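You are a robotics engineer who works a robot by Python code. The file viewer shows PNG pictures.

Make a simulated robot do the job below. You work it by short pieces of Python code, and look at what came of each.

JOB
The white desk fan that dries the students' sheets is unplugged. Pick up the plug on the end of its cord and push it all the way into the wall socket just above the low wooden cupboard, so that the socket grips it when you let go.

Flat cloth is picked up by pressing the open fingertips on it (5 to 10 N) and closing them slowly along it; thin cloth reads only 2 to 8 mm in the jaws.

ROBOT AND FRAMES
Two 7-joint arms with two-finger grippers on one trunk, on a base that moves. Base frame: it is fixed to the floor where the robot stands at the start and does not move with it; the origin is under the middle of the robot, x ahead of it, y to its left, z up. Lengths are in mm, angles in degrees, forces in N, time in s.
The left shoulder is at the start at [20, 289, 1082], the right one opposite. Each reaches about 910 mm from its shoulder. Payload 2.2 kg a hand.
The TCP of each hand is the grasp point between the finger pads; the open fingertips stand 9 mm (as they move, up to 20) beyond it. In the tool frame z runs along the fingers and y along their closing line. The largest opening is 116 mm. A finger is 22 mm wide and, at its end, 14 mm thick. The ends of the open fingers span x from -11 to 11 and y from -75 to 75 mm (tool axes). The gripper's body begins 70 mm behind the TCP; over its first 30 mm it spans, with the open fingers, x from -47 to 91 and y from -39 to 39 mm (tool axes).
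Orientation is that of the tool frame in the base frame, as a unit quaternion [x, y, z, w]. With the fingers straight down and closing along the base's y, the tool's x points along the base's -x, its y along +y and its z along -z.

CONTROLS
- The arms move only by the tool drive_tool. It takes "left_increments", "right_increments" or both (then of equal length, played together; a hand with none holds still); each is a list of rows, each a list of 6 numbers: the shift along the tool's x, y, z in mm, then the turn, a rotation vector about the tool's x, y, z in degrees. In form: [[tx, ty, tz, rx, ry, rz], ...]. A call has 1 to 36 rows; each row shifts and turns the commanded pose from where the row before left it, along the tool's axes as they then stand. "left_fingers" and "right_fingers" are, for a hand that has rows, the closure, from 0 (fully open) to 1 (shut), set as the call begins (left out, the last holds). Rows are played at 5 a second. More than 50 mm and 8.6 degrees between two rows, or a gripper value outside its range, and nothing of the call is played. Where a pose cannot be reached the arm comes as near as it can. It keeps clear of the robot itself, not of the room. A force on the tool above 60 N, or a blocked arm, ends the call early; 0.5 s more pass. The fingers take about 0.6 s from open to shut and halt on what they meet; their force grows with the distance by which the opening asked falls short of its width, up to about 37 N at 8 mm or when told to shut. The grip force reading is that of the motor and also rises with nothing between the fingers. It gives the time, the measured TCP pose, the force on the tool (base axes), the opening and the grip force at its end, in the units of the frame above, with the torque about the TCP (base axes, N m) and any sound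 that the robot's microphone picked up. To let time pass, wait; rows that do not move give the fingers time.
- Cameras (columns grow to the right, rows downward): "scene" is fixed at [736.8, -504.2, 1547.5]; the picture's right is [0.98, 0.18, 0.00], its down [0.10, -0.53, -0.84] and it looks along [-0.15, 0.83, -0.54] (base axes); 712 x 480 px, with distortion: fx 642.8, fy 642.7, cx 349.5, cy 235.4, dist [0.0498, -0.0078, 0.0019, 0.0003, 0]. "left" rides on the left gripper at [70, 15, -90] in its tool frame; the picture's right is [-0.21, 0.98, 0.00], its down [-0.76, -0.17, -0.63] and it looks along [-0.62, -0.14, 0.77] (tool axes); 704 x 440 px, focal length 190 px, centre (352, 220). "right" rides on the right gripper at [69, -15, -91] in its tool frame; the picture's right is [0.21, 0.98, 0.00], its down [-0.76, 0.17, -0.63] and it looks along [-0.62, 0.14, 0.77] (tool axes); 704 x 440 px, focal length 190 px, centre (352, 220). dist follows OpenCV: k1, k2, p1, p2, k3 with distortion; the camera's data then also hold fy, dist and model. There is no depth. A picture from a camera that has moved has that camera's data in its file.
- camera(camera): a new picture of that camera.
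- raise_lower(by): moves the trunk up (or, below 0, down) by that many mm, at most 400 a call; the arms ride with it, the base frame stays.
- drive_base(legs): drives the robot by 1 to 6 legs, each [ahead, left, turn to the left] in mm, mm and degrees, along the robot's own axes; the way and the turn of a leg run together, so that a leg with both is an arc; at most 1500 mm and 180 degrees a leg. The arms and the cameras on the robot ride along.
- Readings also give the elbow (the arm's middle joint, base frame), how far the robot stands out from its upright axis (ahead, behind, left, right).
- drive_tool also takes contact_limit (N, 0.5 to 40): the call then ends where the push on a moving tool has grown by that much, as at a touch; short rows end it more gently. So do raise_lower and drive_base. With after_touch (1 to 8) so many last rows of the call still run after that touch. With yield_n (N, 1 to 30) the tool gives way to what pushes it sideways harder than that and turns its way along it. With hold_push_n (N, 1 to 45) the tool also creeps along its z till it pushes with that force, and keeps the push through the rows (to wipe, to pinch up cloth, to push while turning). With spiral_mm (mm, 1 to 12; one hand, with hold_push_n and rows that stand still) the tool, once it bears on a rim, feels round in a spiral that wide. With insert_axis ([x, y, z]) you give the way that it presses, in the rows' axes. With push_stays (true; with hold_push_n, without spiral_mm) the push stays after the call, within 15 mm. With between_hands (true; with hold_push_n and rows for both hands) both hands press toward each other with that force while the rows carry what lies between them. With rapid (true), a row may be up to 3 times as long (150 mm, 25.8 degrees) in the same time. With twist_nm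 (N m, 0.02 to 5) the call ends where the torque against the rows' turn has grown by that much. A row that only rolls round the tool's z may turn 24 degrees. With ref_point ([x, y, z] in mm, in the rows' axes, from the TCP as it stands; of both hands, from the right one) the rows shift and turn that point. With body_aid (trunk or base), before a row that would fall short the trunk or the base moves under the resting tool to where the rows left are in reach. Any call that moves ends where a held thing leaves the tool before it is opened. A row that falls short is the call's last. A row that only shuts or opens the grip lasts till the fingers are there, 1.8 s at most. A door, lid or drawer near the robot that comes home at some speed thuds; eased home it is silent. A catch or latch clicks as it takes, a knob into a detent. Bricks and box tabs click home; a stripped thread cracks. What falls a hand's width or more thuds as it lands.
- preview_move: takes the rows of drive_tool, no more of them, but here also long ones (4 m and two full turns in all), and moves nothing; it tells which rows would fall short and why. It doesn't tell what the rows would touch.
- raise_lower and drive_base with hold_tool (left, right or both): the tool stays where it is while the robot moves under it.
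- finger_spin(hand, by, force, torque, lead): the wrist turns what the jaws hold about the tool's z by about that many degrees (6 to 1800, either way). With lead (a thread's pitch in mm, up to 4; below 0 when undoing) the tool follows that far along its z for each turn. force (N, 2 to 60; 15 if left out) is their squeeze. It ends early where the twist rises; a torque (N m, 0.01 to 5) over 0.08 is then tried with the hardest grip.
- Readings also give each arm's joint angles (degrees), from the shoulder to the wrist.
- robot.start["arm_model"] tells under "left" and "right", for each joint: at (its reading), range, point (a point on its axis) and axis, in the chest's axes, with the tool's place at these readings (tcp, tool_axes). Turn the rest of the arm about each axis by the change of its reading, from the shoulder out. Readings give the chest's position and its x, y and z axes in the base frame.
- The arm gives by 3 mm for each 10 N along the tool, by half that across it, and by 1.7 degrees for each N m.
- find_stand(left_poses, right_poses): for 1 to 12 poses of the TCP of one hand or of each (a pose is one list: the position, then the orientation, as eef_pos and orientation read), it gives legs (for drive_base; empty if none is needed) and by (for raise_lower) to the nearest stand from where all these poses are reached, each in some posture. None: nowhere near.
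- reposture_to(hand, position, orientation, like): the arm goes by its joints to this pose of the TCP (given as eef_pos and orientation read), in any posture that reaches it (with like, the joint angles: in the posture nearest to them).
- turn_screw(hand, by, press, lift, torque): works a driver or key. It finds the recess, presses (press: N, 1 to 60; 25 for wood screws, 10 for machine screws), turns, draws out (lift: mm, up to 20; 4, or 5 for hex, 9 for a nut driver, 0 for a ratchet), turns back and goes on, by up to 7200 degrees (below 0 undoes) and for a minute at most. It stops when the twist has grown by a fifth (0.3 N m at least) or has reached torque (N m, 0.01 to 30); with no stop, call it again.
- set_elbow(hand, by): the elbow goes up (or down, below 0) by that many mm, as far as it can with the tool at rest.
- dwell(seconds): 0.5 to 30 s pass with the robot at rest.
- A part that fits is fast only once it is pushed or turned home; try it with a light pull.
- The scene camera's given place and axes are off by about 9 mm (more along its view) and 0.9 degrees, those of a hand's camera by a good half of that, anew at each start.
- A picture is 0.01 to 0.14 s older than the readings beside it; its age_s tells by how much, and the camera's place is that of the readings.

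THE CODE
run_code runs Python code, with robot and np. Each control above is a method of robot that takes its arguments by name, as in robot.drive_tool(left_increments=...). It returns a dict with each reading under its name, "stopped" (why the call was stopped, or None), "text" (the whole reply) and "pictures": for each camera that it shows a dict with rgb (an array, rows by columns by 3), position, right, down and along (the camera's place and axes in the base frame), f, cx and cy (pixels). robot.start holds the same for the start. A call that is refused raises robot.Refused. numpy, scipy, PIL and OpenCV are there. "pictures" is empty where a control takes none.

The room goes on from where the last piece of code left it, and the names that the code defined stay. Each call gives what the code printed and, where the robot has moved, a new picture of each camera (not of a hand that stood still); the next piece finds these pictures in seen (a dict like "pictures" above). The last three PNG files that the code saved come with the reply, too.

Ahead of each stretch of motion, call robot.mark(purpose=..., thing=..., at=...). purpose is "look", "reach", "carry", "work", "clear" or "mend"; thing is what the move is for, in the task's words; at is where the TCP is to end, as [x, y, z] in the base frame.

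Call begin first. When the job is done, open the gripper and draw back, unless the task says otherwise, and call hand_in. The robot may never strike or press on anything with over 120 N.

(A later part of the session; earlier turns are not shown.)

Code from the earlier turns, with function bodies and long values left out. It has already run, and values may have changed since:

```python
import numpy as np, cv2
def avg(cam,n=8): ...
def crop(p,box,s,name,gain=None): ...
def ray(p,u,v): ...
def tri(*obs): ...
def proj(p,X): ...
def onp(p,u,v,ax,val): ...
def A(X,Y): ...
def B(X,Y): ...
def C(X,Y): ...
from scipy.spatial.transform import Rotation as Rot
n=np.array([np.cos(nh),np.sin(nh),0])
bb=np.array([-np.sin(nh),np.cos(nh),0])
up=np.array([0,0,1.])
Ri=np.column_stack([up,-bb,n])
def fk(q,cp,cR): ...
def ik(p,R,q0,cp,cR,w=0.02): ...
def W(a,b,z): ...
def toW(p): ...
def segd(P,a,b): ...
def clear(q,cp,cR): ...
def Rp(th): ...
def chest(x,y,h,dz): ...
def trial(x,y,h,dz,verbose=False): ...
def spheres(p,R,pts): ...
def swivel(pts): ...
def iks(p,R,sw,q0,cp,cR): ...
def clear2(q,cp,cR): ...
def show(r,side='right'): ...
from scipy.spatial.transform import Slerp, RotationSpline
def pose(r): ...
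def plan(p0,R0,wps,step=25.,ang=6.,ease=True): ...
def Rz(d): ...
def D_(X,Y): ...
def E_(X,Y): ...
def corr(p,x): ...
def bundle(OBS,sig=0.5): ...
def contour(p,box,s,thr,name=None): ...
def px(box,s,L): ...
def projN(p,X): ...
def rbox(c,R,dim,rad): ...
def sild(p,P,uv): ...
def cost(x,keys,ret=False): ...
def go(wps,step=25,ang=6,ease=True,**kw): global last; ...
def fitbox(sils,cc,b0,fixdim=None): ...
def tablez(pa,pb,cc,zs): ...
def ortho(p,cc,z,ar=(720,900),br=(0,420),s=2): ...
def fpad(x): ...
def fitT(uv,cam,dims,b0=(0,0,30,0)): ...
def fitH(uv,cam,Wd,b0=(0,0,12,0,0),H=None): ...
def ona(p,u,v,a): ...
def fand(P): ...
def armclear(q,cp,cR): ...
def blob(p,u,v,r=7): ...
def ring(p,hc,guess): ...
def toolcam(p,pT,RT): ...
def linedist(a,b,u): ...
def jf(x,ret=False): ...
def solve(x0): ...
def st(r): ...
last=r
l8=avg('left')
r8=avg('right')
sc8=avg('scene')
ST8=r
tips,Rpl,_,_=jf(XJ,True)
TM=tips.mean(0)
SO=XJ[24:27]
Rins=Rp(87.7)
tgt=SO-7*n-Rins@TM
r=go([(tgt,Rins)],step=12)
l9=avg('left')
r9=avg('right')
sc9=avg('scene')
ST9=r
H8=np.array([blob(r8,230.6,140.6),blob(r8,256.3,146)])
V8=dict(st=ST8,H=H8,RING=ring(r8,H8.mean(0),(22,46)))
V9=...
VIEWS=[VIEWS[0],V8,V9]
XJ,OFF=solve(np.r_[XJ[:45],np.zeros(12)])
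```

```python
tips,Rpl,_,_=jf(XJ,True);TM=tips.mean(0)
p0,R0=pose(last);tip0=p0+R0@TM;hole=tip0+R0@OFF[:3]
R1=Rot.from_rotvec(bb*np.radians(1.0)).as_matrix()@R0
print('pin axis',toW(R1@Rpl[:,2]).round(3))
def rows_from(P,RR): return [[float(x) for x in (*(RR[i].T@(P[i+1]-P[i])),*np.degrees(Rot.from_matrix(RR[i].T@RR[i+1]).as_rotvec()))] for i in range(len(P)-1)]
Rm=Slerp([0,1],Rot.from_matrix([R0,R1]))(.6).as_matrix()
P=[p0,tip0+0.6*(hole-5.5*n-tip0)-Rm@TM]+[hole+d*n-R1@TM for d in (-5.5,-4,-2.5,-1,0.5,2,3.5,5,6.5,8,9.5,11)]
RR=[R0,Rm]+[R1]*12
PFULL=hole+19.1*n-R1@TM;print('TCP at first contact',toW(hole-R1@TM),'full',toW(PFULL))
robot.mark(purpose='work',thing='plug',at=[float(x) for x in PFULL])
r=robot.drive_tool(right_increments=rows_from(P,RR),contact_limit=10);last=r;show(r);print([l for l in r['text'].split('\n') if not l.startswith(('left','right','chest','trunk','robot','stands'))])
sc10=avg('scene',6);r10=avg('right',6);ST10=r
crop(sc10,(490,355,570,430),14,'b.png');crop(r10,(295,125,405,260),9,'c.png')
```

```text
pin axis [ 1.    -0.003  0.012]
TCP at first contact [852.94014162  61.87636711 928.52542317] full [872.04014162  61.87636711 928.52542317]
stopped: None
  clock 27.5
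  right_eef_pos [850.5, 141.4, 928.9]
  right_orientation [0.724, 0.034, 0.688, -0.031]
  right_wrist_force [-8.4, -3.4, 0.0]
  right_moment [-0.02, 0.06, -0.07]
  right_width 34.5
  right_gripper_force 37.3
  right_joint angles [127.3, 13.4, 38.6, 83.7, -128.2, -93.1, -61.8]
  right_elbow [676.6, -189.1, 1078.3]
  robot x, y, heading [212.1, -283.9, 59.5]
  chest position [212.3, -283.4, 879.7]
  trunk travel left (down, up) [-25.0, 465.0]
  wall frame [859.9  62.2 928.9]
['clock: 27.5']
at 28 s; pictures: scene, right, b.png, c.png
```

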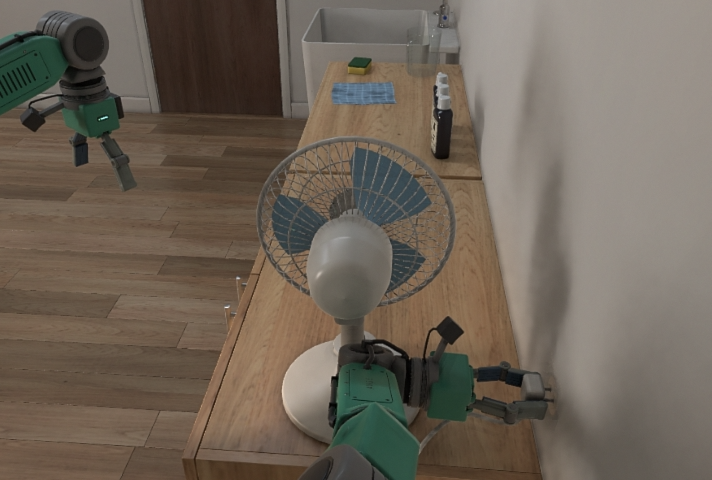

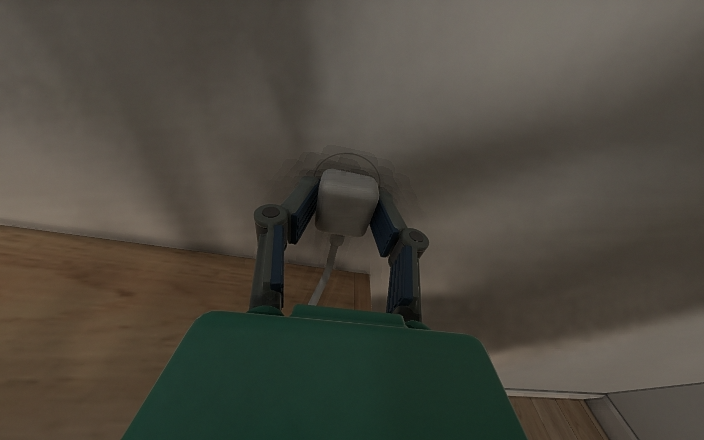

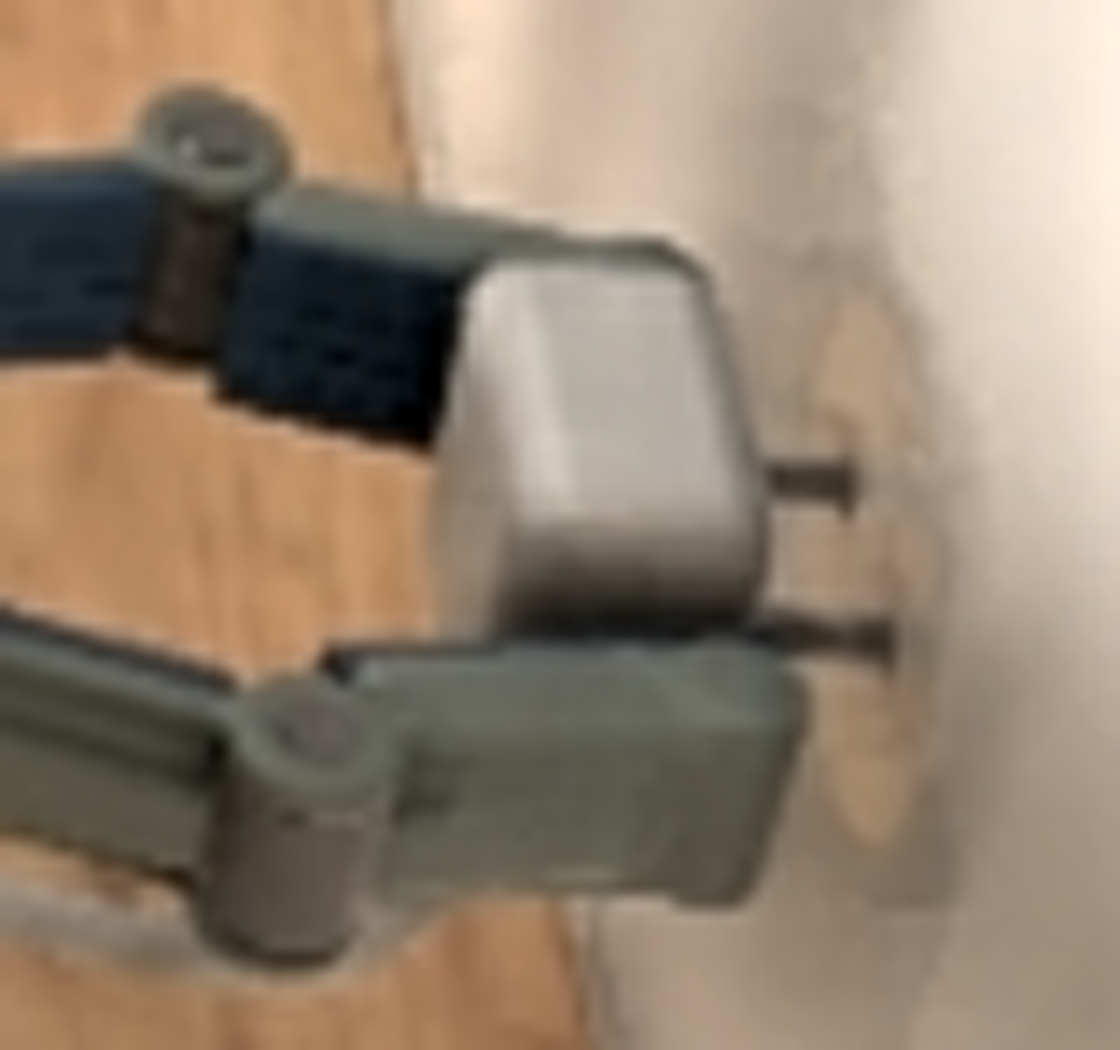

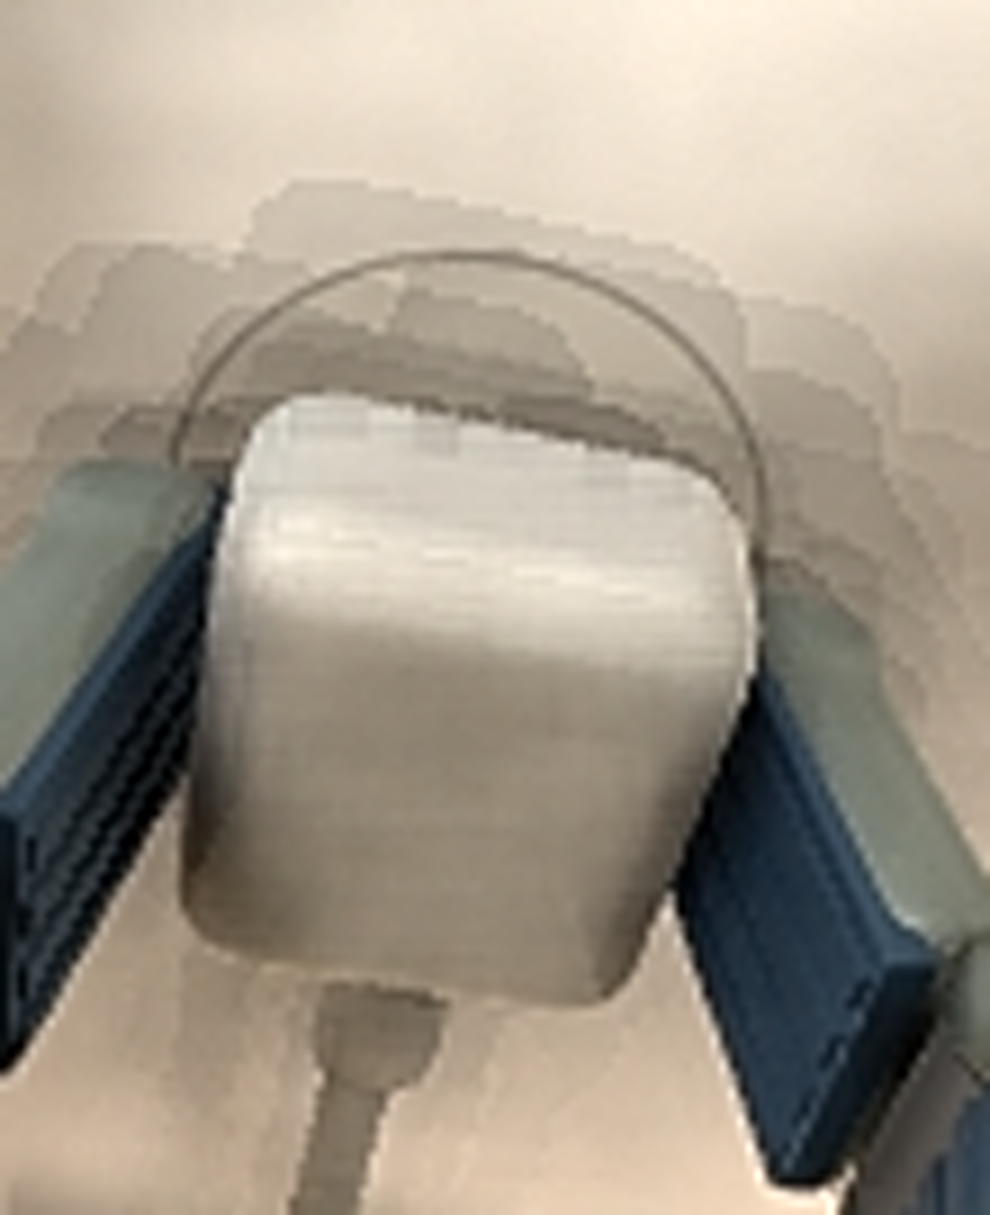

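```python
def extra(r): print([l for l in r['text'].split('\n') if not l.startswith(('left','right_','chest','trunk','robot','stands'))])
p0,R0=pose(last)
P=[p0+n*d-bb*min(d/4,1)*0.4 for d in np.arange(0,19.3,1.6)]
robot.mark(purpose='work',thing='plug',at=[float(x) for x in PFULL])
r=robot.drive_tool(right_increments=rows_from(P,[R0]*len(P)),contact_limit=27);last=r;show(r);extra(r)
sc11=avg('scene',8);r11=avg('right',6);ST11=r
crop(sc11,(500,355,580,430),14,'b.png');crop(r11,(295,125,405,260),9,'c.png')
```

```text
stopped: None
  clock 30.3
  right_eef_pos [861.1, 142.8, 928.1]
  right_orientation [0.725, 0.035, 0.687, -0.031]
  right_wrist_force [-25.6, -10.4, -5.3]
  right_moment [0.07, 0.0, -0.07]
  right_width 34.5
  right_gripper_force 36.7
  right_joint angles [126.9, 13.8, 37.6, 82.3, -128.4, -91.2, -62.3]
  right_elbow [678.9, -191.6, 1074.8]
  robot x, y, heading [212.1, -284.0, 59.5]
  chest position [209.9, -282.9, 879.7]
  trunk travel left (down, up) [-25.0, 465.0]
  wall frame [870.6  62.6 928.1]
['clock: 30.3', "right joints allow a turn about the tool's z of: [250.0, -120.0]", 'heard: snap']
at 30 s; pictures: scene, right, b.png, c.png
```

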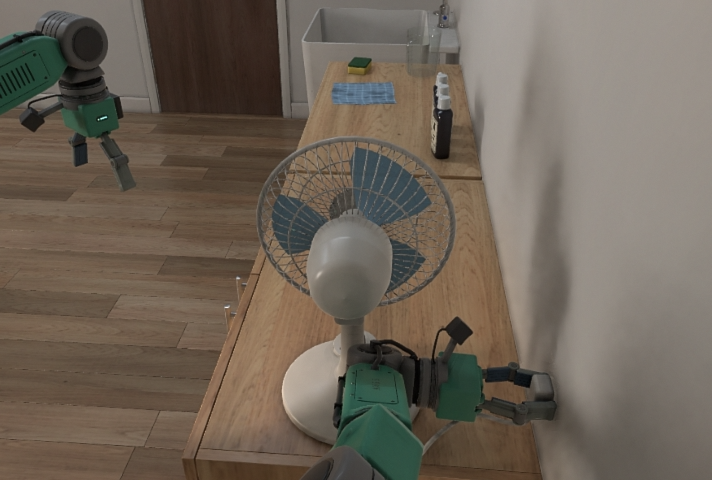

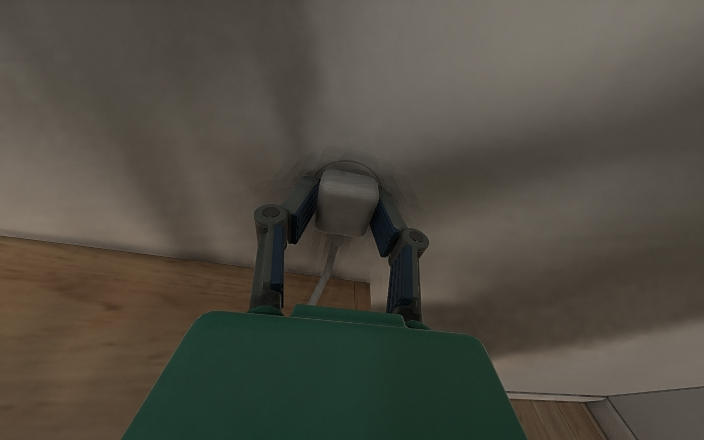

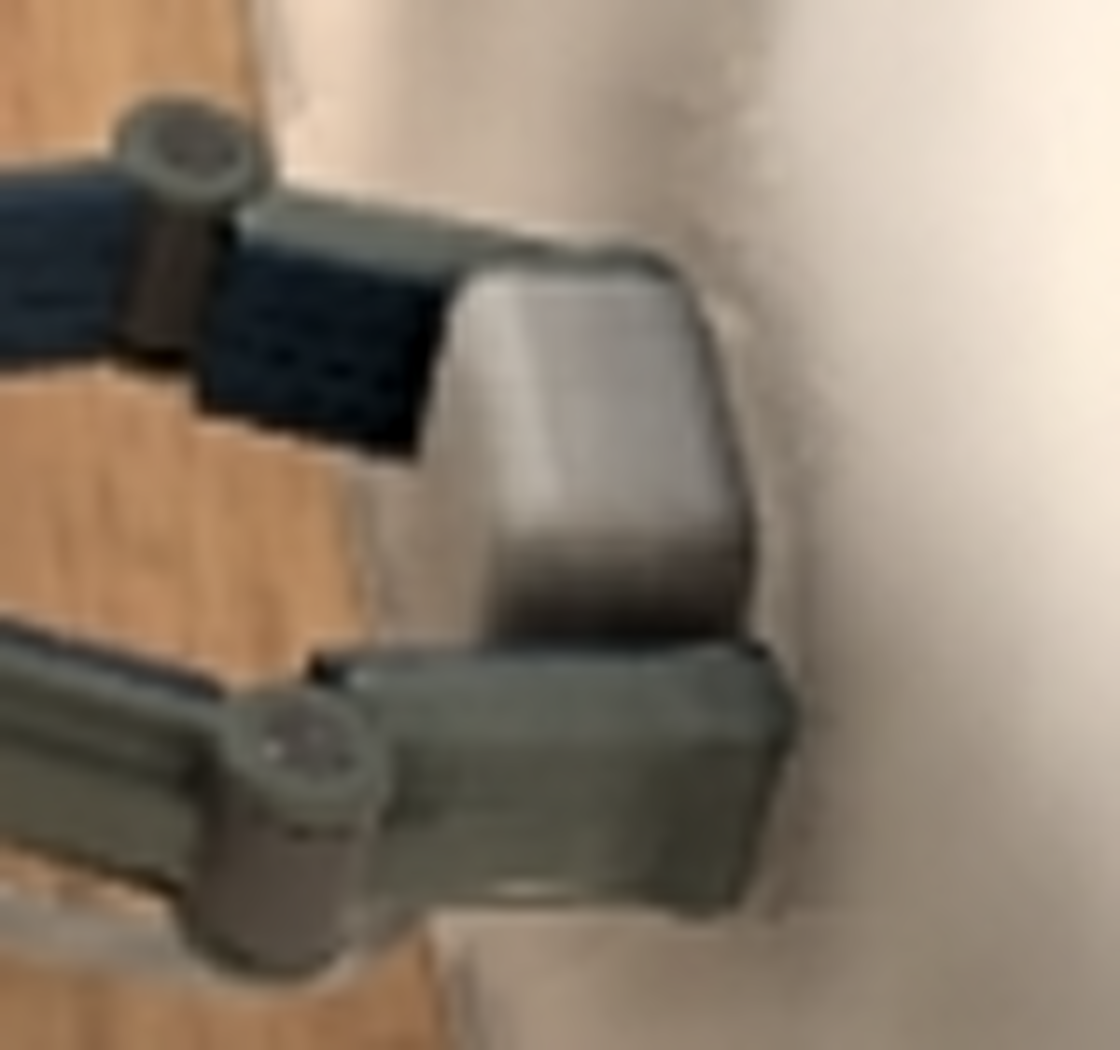

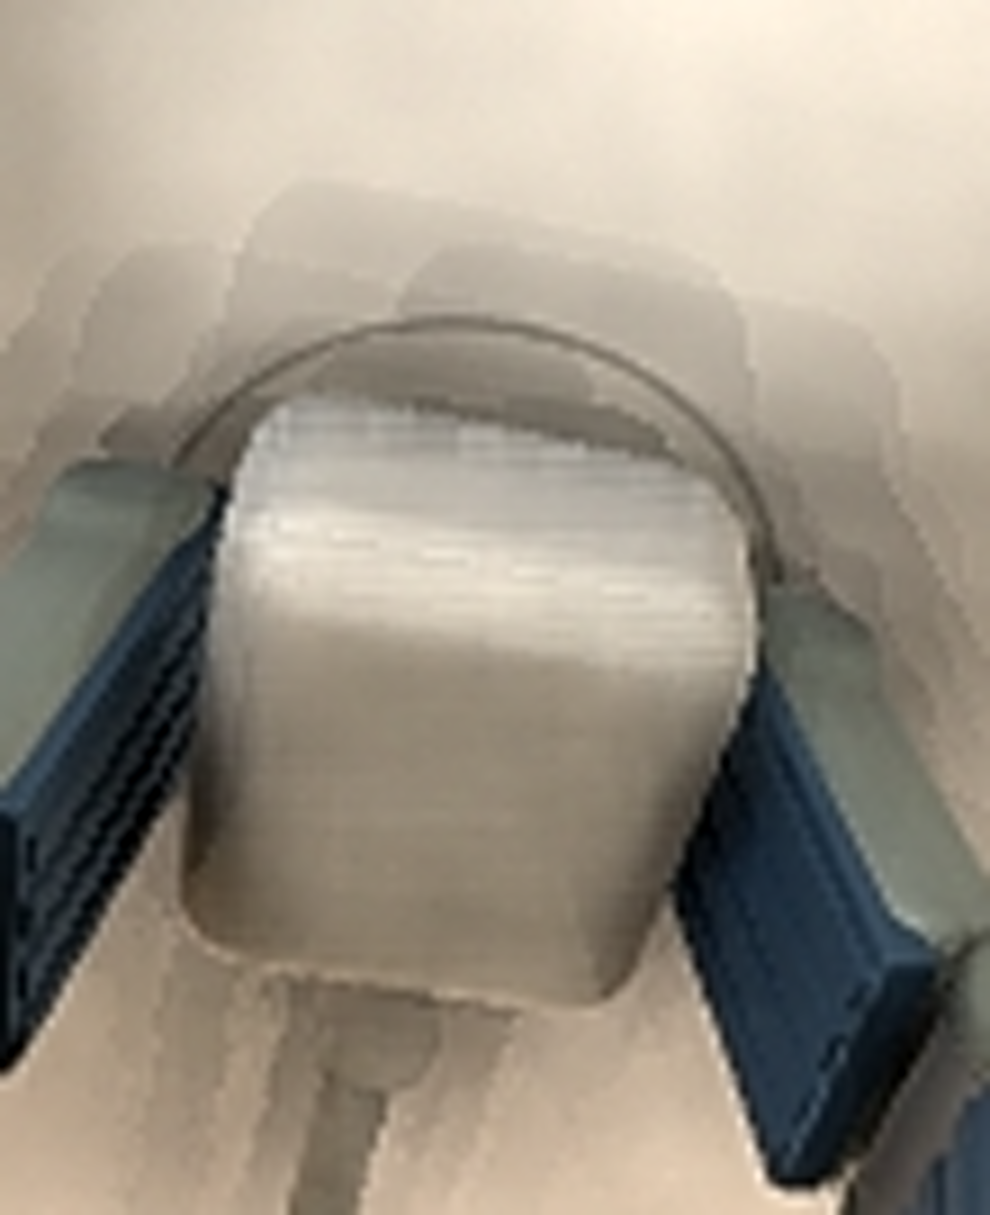

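```python
V10=dict(st=ST10,RING=px((295,125),9,[(173,452),(205,380),(260,320),(330,278),(400,259),(470,254),(540,264),(610,292),(680,345),(730,410),(758,480),(765,540)]),
 US=px((490,355),14,[(530,258),(620,263),(685,272),(718,310),(745,420),(768,520),(763,580),(480,278),(455,335),(438,450),(430,530)]),CAPS=px((490,355),14,[(210,145),(310,732)]))
V11=dict(st=ST11,RING=px((295,125),9,[(180,458),(230,402),(290,360),(360,330),(450,318),(530,324),(600,349),(670,395),(730,460),(768,530)]),
 US=px((500,355),14,[(510,266),(600,271),(668,281),(700,320),(728,425),(755,530),(750,590),(462,285),(438,345),(420,455)]),CAPS=px((500,355),14,[(192,150),(302,745)]))
VIEWS=VIEWS[:3]+[V10,V11]
XJ,OFF=solve(np.r_[XJ[:57],np.zeros(12)])
tips,Rpl,outs,res=jf(XJ,True)
face=tips.mean(0)-XJ[22]*Rpl[:,2]
for o in outs: print('gap face-wall',((o[0]-face)@o[1]).round(2),'finger top corner-wall',((o[0]-np.array([11,0,XJ[38]]))@o[1]).round(2),'tilt',np.degrees(np.arccos(o[1]@Rpl[:,2])).round(1))
for a in res[-4:]: print(np.round(a,1))
```

```text
rms 0.52 hand [ 3.95  0.44 -5.17 -0.2   0.33 -0.17] scene [ 3.95  1.64 24.23  1.17 -0.11 -0.08]
plug [ 1.47 -0.07  8.45 -0.27  3.91 -0.28] dims [40.97 36.26 23.41  6.32 19.12 19.06] face z 20.2 finger tip 20.3
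socket [892.5  62.2 929.7] [ 0.05 -0.   -0.   24.87] caps [ 11.5  37.  -23.1] pose errs [ 0.5   0.56 -0.57 -0.1   0.01 -0.12 -0.34 -0.44  0.57  0.02  0.02  0.
  0.15  0.27 -0.29 -0.03  0.03  0.   -0.29 -0.06 -0.19 -0.02 -0.03 -0.
 -0.04 -0.4   0.61  0.03 -0.05  0.01]
tips mid [ 3.57  0.07 39.2 ]
hole - tips (tool), face-finger [ -1.42   0.06 -17.34  -0.17] sd [0.38 0.33 0.38 0.65] normal [0.053 0.    0.999] holes axis [ 0.003 -1.     0.   ] pin axis [0.068 0.005 0.998] [ 0.005  1.    -0.005]
gap face-wall 39.95 finger top corner-wall 39.73 tilt 3.9
gap face-wall 37.97 finger top corner-wall 37.78 tilt 4.0
gap face-wall 28.37 finger top corner-wall 27.87 tilt 1.9
gap face-wall 12.64 finger top corner-wall 12.0 tilt 1.1
gap face-wall 1.73 finger top corner-wall 1.07 tilt 0.9
[-0.  -0.4  0.6  0.1 -0.2  0. ]
[ 0.2  0.2  0.6 -0.3 -0.3 -0.3  0.1 -0.   0.2  0.1]
[-0.7 -0.4  0.  -0.7]
[-0.2 -0.7 -0.5  0.3  0.4  0.9  0.2 -0.8 -1.1  0. ]
at 30 s; pictures: none, as the robot has not moved
```

```python
p0,R0=pose(last)
P=[p0+n*d+(-bb*1.2-up*0.8)*min(d/2,1) for d in (0,1,2,3,4)]
robot.mark(purpose='work',thing='plug',at=[float(x) for x in PFULL])
r=robot.drive_tool(right_increments=rows_from(P,[R0]*len(P)),contact_limit=16);last=r;show(r);extra(r)
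sc12=avg('scene',8);r12=avg('right',6);ST12=r
crop(sc12,(500,355,580,430),14,'b.png');crop(r12,(295,125,405,260),9,'c.png')
def shift(pa,pb,box):
    a=pa['f64'].mean(2).astype(np.float32)[box[1]:box[3],box[0]:box[2]];b=pb['f64'].mean(2).astype(np.float32)[box[1]-4:box[3]+4,box[0]-4:box[2]+4]
    w=np.array([[1,0,4],[0,1,4]],np.float32);cc,w=cv2.findTransformECC(a,b,w,cv2.MOTION_TRANSLATION,(3,100,1e-6),None,1);return (w[:,2]-4).round(2),round(cc,3)
print('plug',shift(sc11,sc12,(528,372,552,400)),'knuckle',shift(sc11,sc12,(510,400,532,428)),'wall',shift(r11,r12,(20,225,240,300)))
```

```text
stopped: None
  clock 31.2
  right_eef_pos [861.1, 142.8, 928.0]
  right_orientation [0.724, 0.035, 0.688, -0.032]
  right_wrist_force [-30.6, -10.3, -4.0]
  right_moment [0.07, -0.02, -0.11]
  right_width 34.5
  right_gripper_force 37.0
  right_joint angles [126.9, 13.9, 37.5, 82.3, -128.5, -91.0, -62.2]
  right_elbow [678.9, -191.6, 1074.8]
  robot x, y, heading [212.1, -283.9, 59.5]
  chest position [208.3, -284.1, 879.2]
  trunk travel left (down, up) [-25.0, 465.0]
  wall frame [870.6  62.6 928. ]
['clock: 31.2', "right joints allow a turn about the tool's z of: [250.0, -120.0]"]
plug (array([0.02, 0.03], dtype=float32), 0.999) knuckle (array([-0.01,  0.05], dtype=float32), 0.994) wall (array([-0.34,  0.02], dtype=float32), 0.999)
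at 31 s; pictures: scene, b.png, c.png
```

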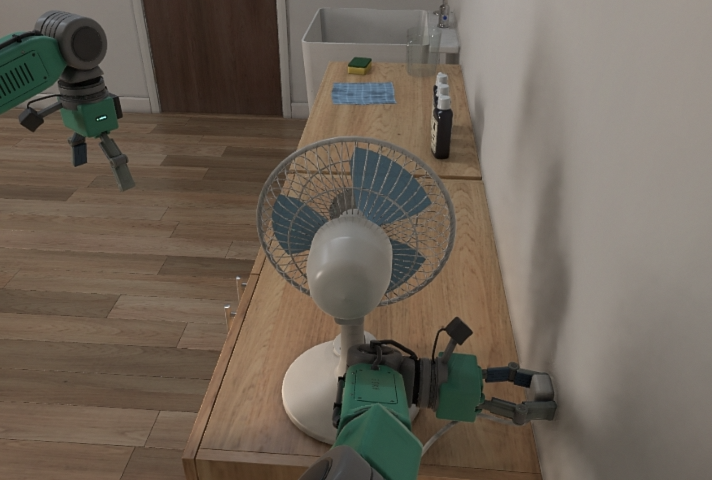

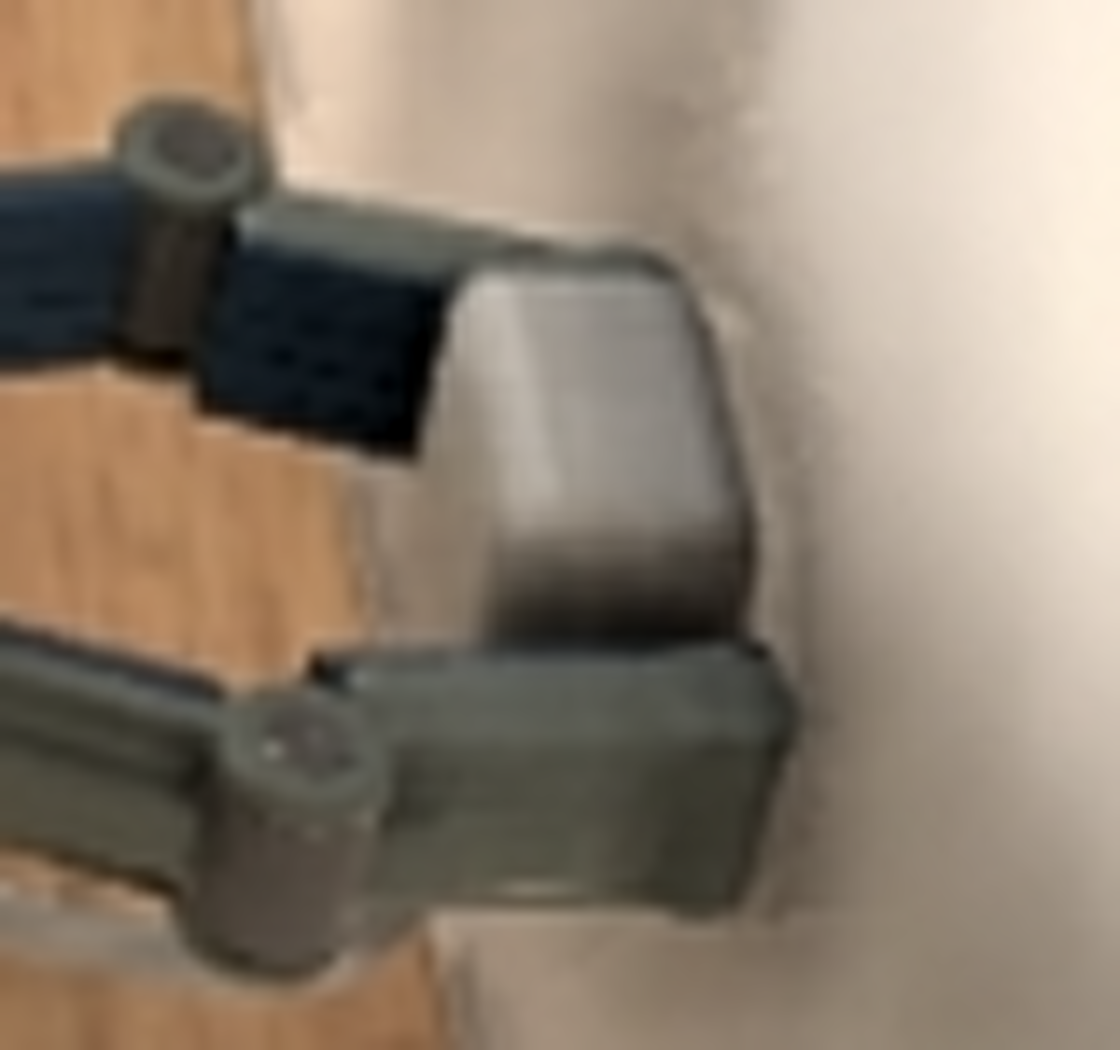

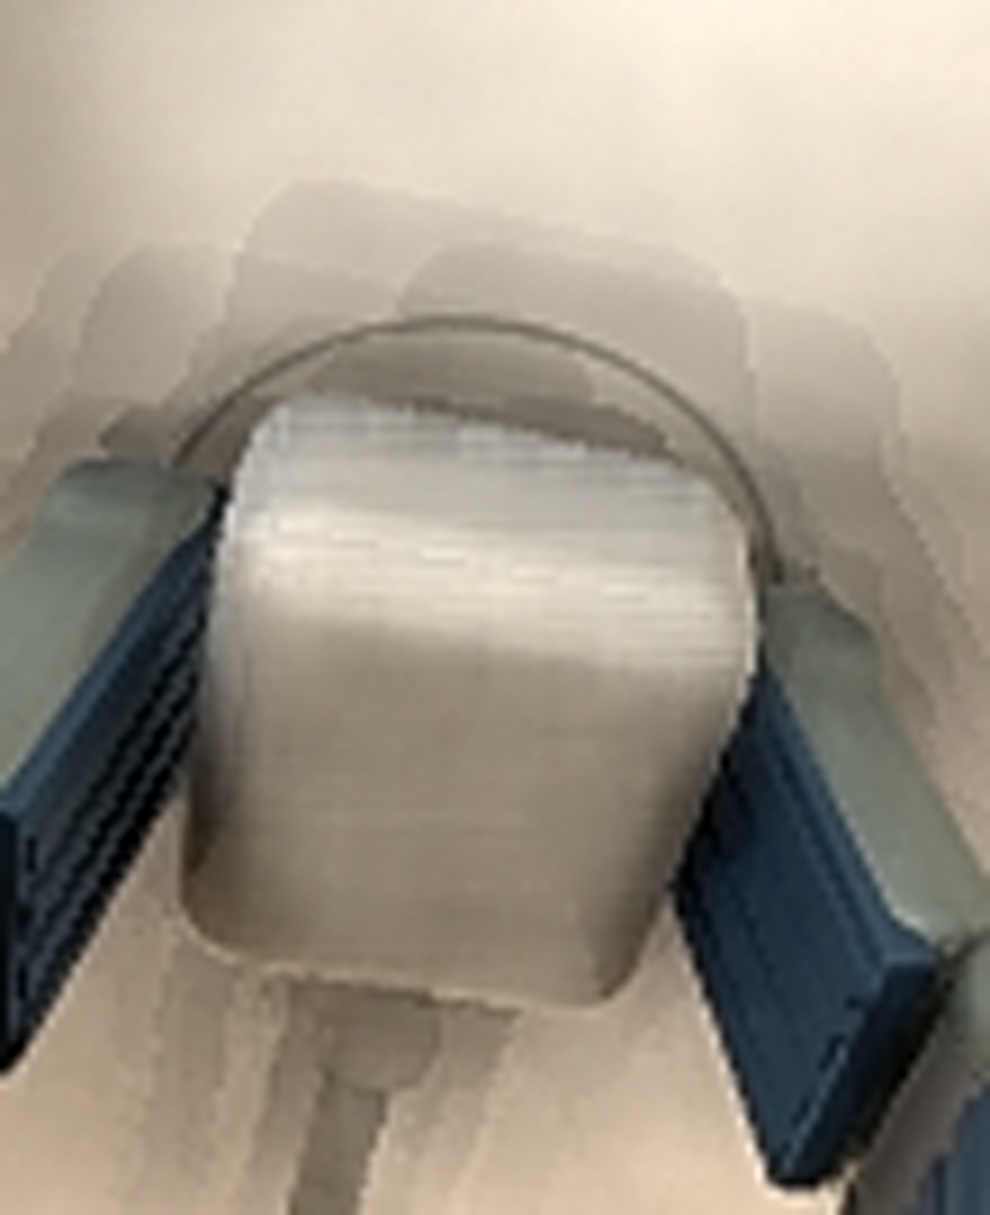

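```python
p0,R0=pose(last)
robot.mark(purpose='clear',thing='plug',at=[float(x) for x in p0-30*n])
P=[p0-n*d for d in (0,3.3,6.6,10)]
r=robot.drive_tool(right_increments=rows_from(P,[R0]*len(P)));last=r;show(r);extra(r)
F=-np.array(r['right_wrist_force'])@n;print('push',F)
pre=max(F,0)*0.45
p0,R0=pose(last)
P=[p0-n*d for d in (0,pre*0.5,pre,pre+1,pre+7,pre+16,pre+24,pre+28)]
r=robot.drive_tool(right_increments=rows_from(P,[R0]*len(P)),right_fingers=0.55);last=r;show(r);extra(r)
sc13=avg('scene',10);r13=avg('right',8);ST13=r
crop(sc13,(500,355,580,430),14,'b.png');crop(r13,(295,125,405,260),9,'c.png')
print('plug',shift(sc12,sc13,(535,376,553,398)))
```

```text
stopped: None
  clock 32.0
  right_eef_pos [861.1, 142.8, 928.0]
  right_orientation [0.724, 0.036, 0.688, -0.032]
  right_wrist_force [-14.1, -0.4, -0.6]
  right_moment [0.0, -0.06, -0.14]
  right_width 34.5
  right_gripper_force 36.6
  right_joint angles [127.2, 13.7, 37.3, 82.7, -128.4, -91.2, -62.0]
  right_elbow [682.9, -188.7, 1079.7]
  robot x, y, heading [212.5, -283.9, 59.5]
  chest position [210.5, -281.3, 879.4]
  trunk travel left (down, up) [-25.0, 465.0]
  wall frame [870.6  62.6 928. ]
['clock: 32.0', "right joints allow a turn about the tool's z of: [250.0, -120.0]"]
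push 14.076666479381231
stopped: None
  clock 33.7
  right_eef_pos [834.9, 138.4, 927.7]
  right_orientation [0.728, 0.034, 0.685, -0.029]
  right_wrist_force [-0.1, 0.3, 0.6]
  right_moment [-0.02, 0.02, 0.05]
  right_width 50.2
  right_gripper_force 0.0
  right_joint angles [128.2, 12.4, 39.0, 85.5, -126.4, -94.9, -61.0]
  right_elbow [671.2, -184.9, 1084.6]
  robot x, y, heading [212.2, -283.8, 59.5]
  chest position [212.8, -282.3, 880.0]
  trunk travel left (down, up) [-25.0, 465.0]
  wall frame [844.1  60.7 927.7]
['clock: 33.7', "right joints allow a turn about the tool's z of: [250.0, -120.0]"]
plug (array([0.02, 0.19], dtype=float32), 0.963)
at 34 s; pictures: scene, right, left, b.png, c.png
```

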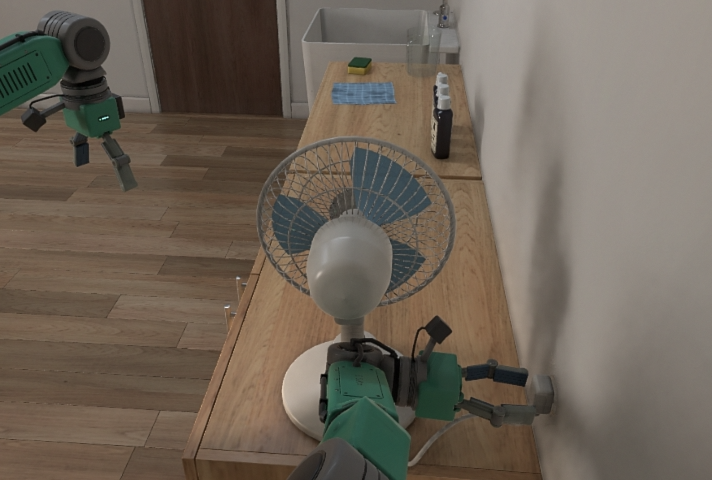

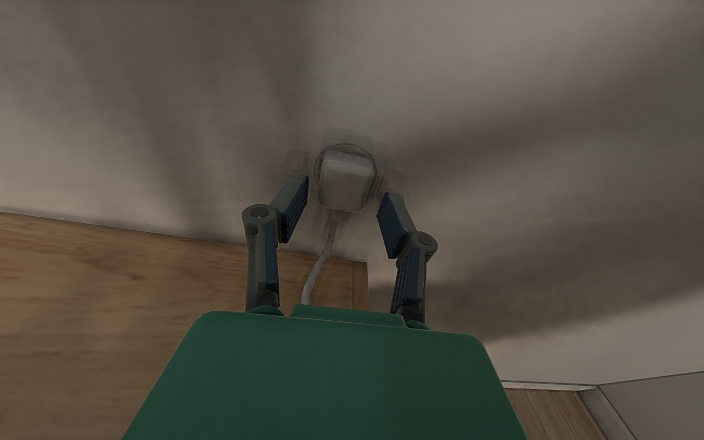

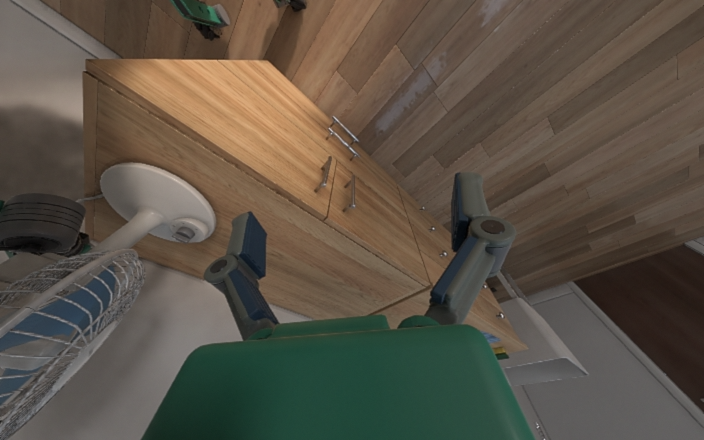

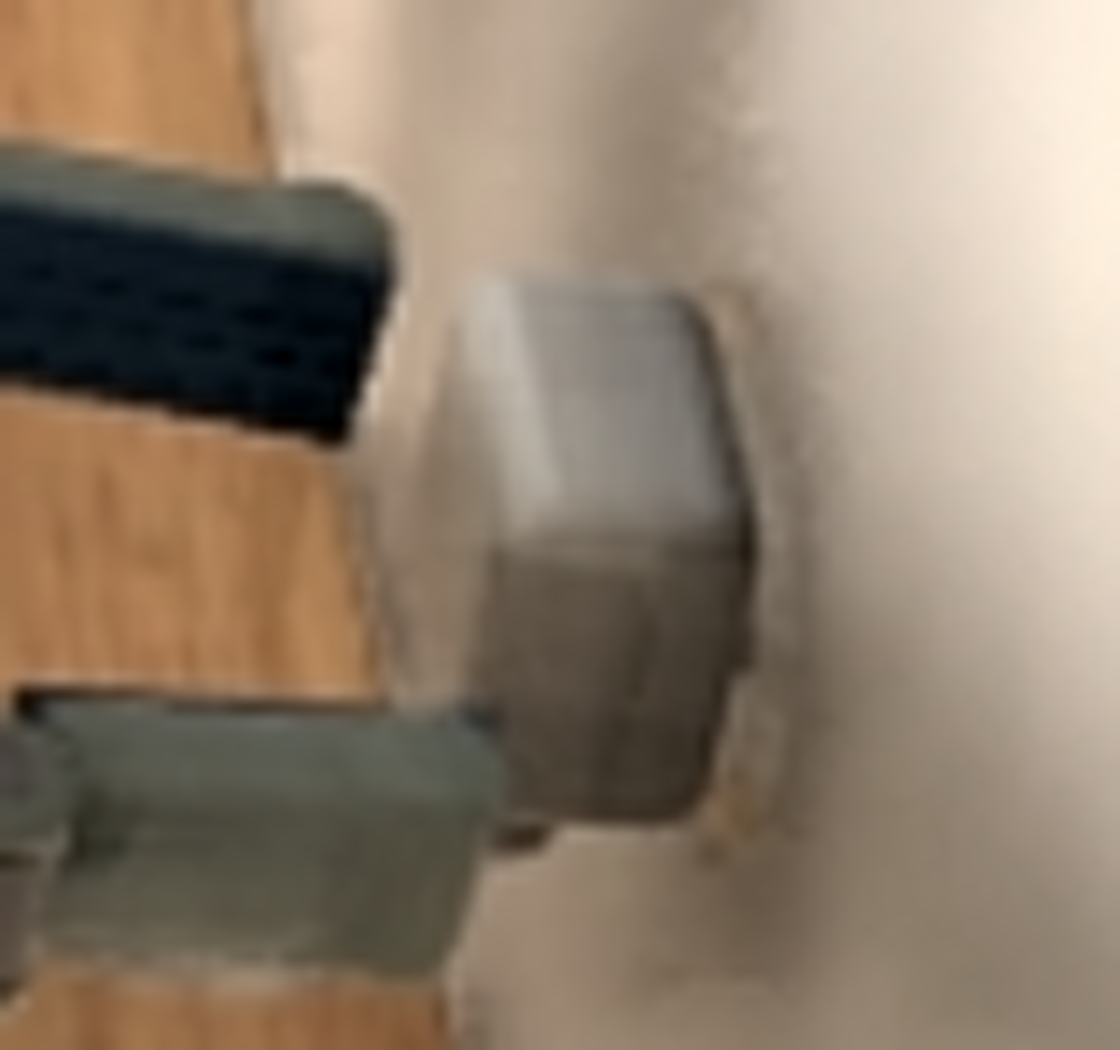

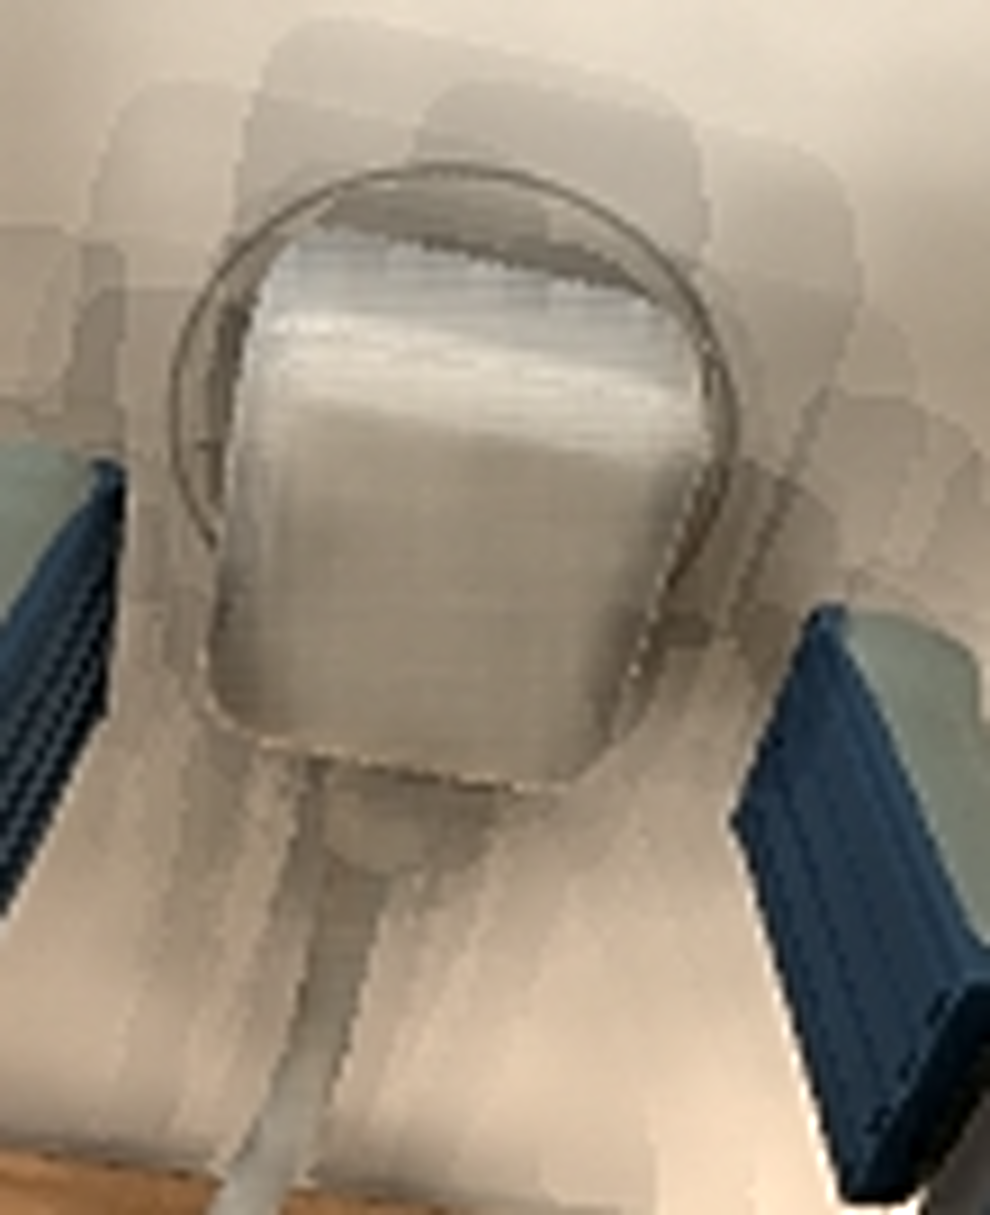

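```python
p0,R0=pose(last)
a0=toW(p0)[0]
robot.mark(purpose='work',thing='plug',at=[float(x) for x in W(849,62,929.5)])
sl=Slerp([0,1],Rot.from_matrix([R0,Ri]))
P=[p0+(W(a0,62,929.5)-p0)*t for t in (0,.34,.67,1)];RR=list(sl([0,.34,.67,1]).as_matrix())
for d in np.arange(2,20.1,2): P.append(W(a0+d,62,929.5));RR.append(Ri)
r=robot.drive_tool(right_increments=rows_from(P,RR),right_fingers=1.0,contact_limit=30);last=r;show(r);extra(r)
sc14=avg('scene',10);r14=avg('right',8);ST14=r
crop(sc14,(500,355,580,430),14,'b.png');crop(r14,(295,125,405,260),9,'c.png')
print('plug',shift(sc13,sc14,(535,376,553,398)))
```

```text
stopped: None
  clock 36.6
  right_eef_pos [840.7, 140.9, 930.7]
  right_orientation [0.706, 0.034, 0.707, -0.035]
  right_wrist_force [-27.3, -11.5, 0.5]
  right_moment [0.04, 0.06, -0.18]
  right_width 0.2
  right_gripper_force 30.5
  right_joint angles [127.4, 12.2, 37.3, 84.9, -129.5, -94.7, -59.7]
  right_elbow [670.6, -185.1, 1080.7]
  robot x, y, heading [212.0, -283.9, 59.5]
  chest position [208.7, -282.2, 878.5]
  trunk travel left (down, up) [-25.0, 465.0]
  wall frame [850.1  62.6 930.7]
['clock: 36.6', "right joints allow a turn about the tool's z of: [250.0, -120.0]"]
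plug (array([ 0.62, -0.16], dtype=float32), 0.991)
at 37 s; pictures: scene, right, left, b.png, c.png
```

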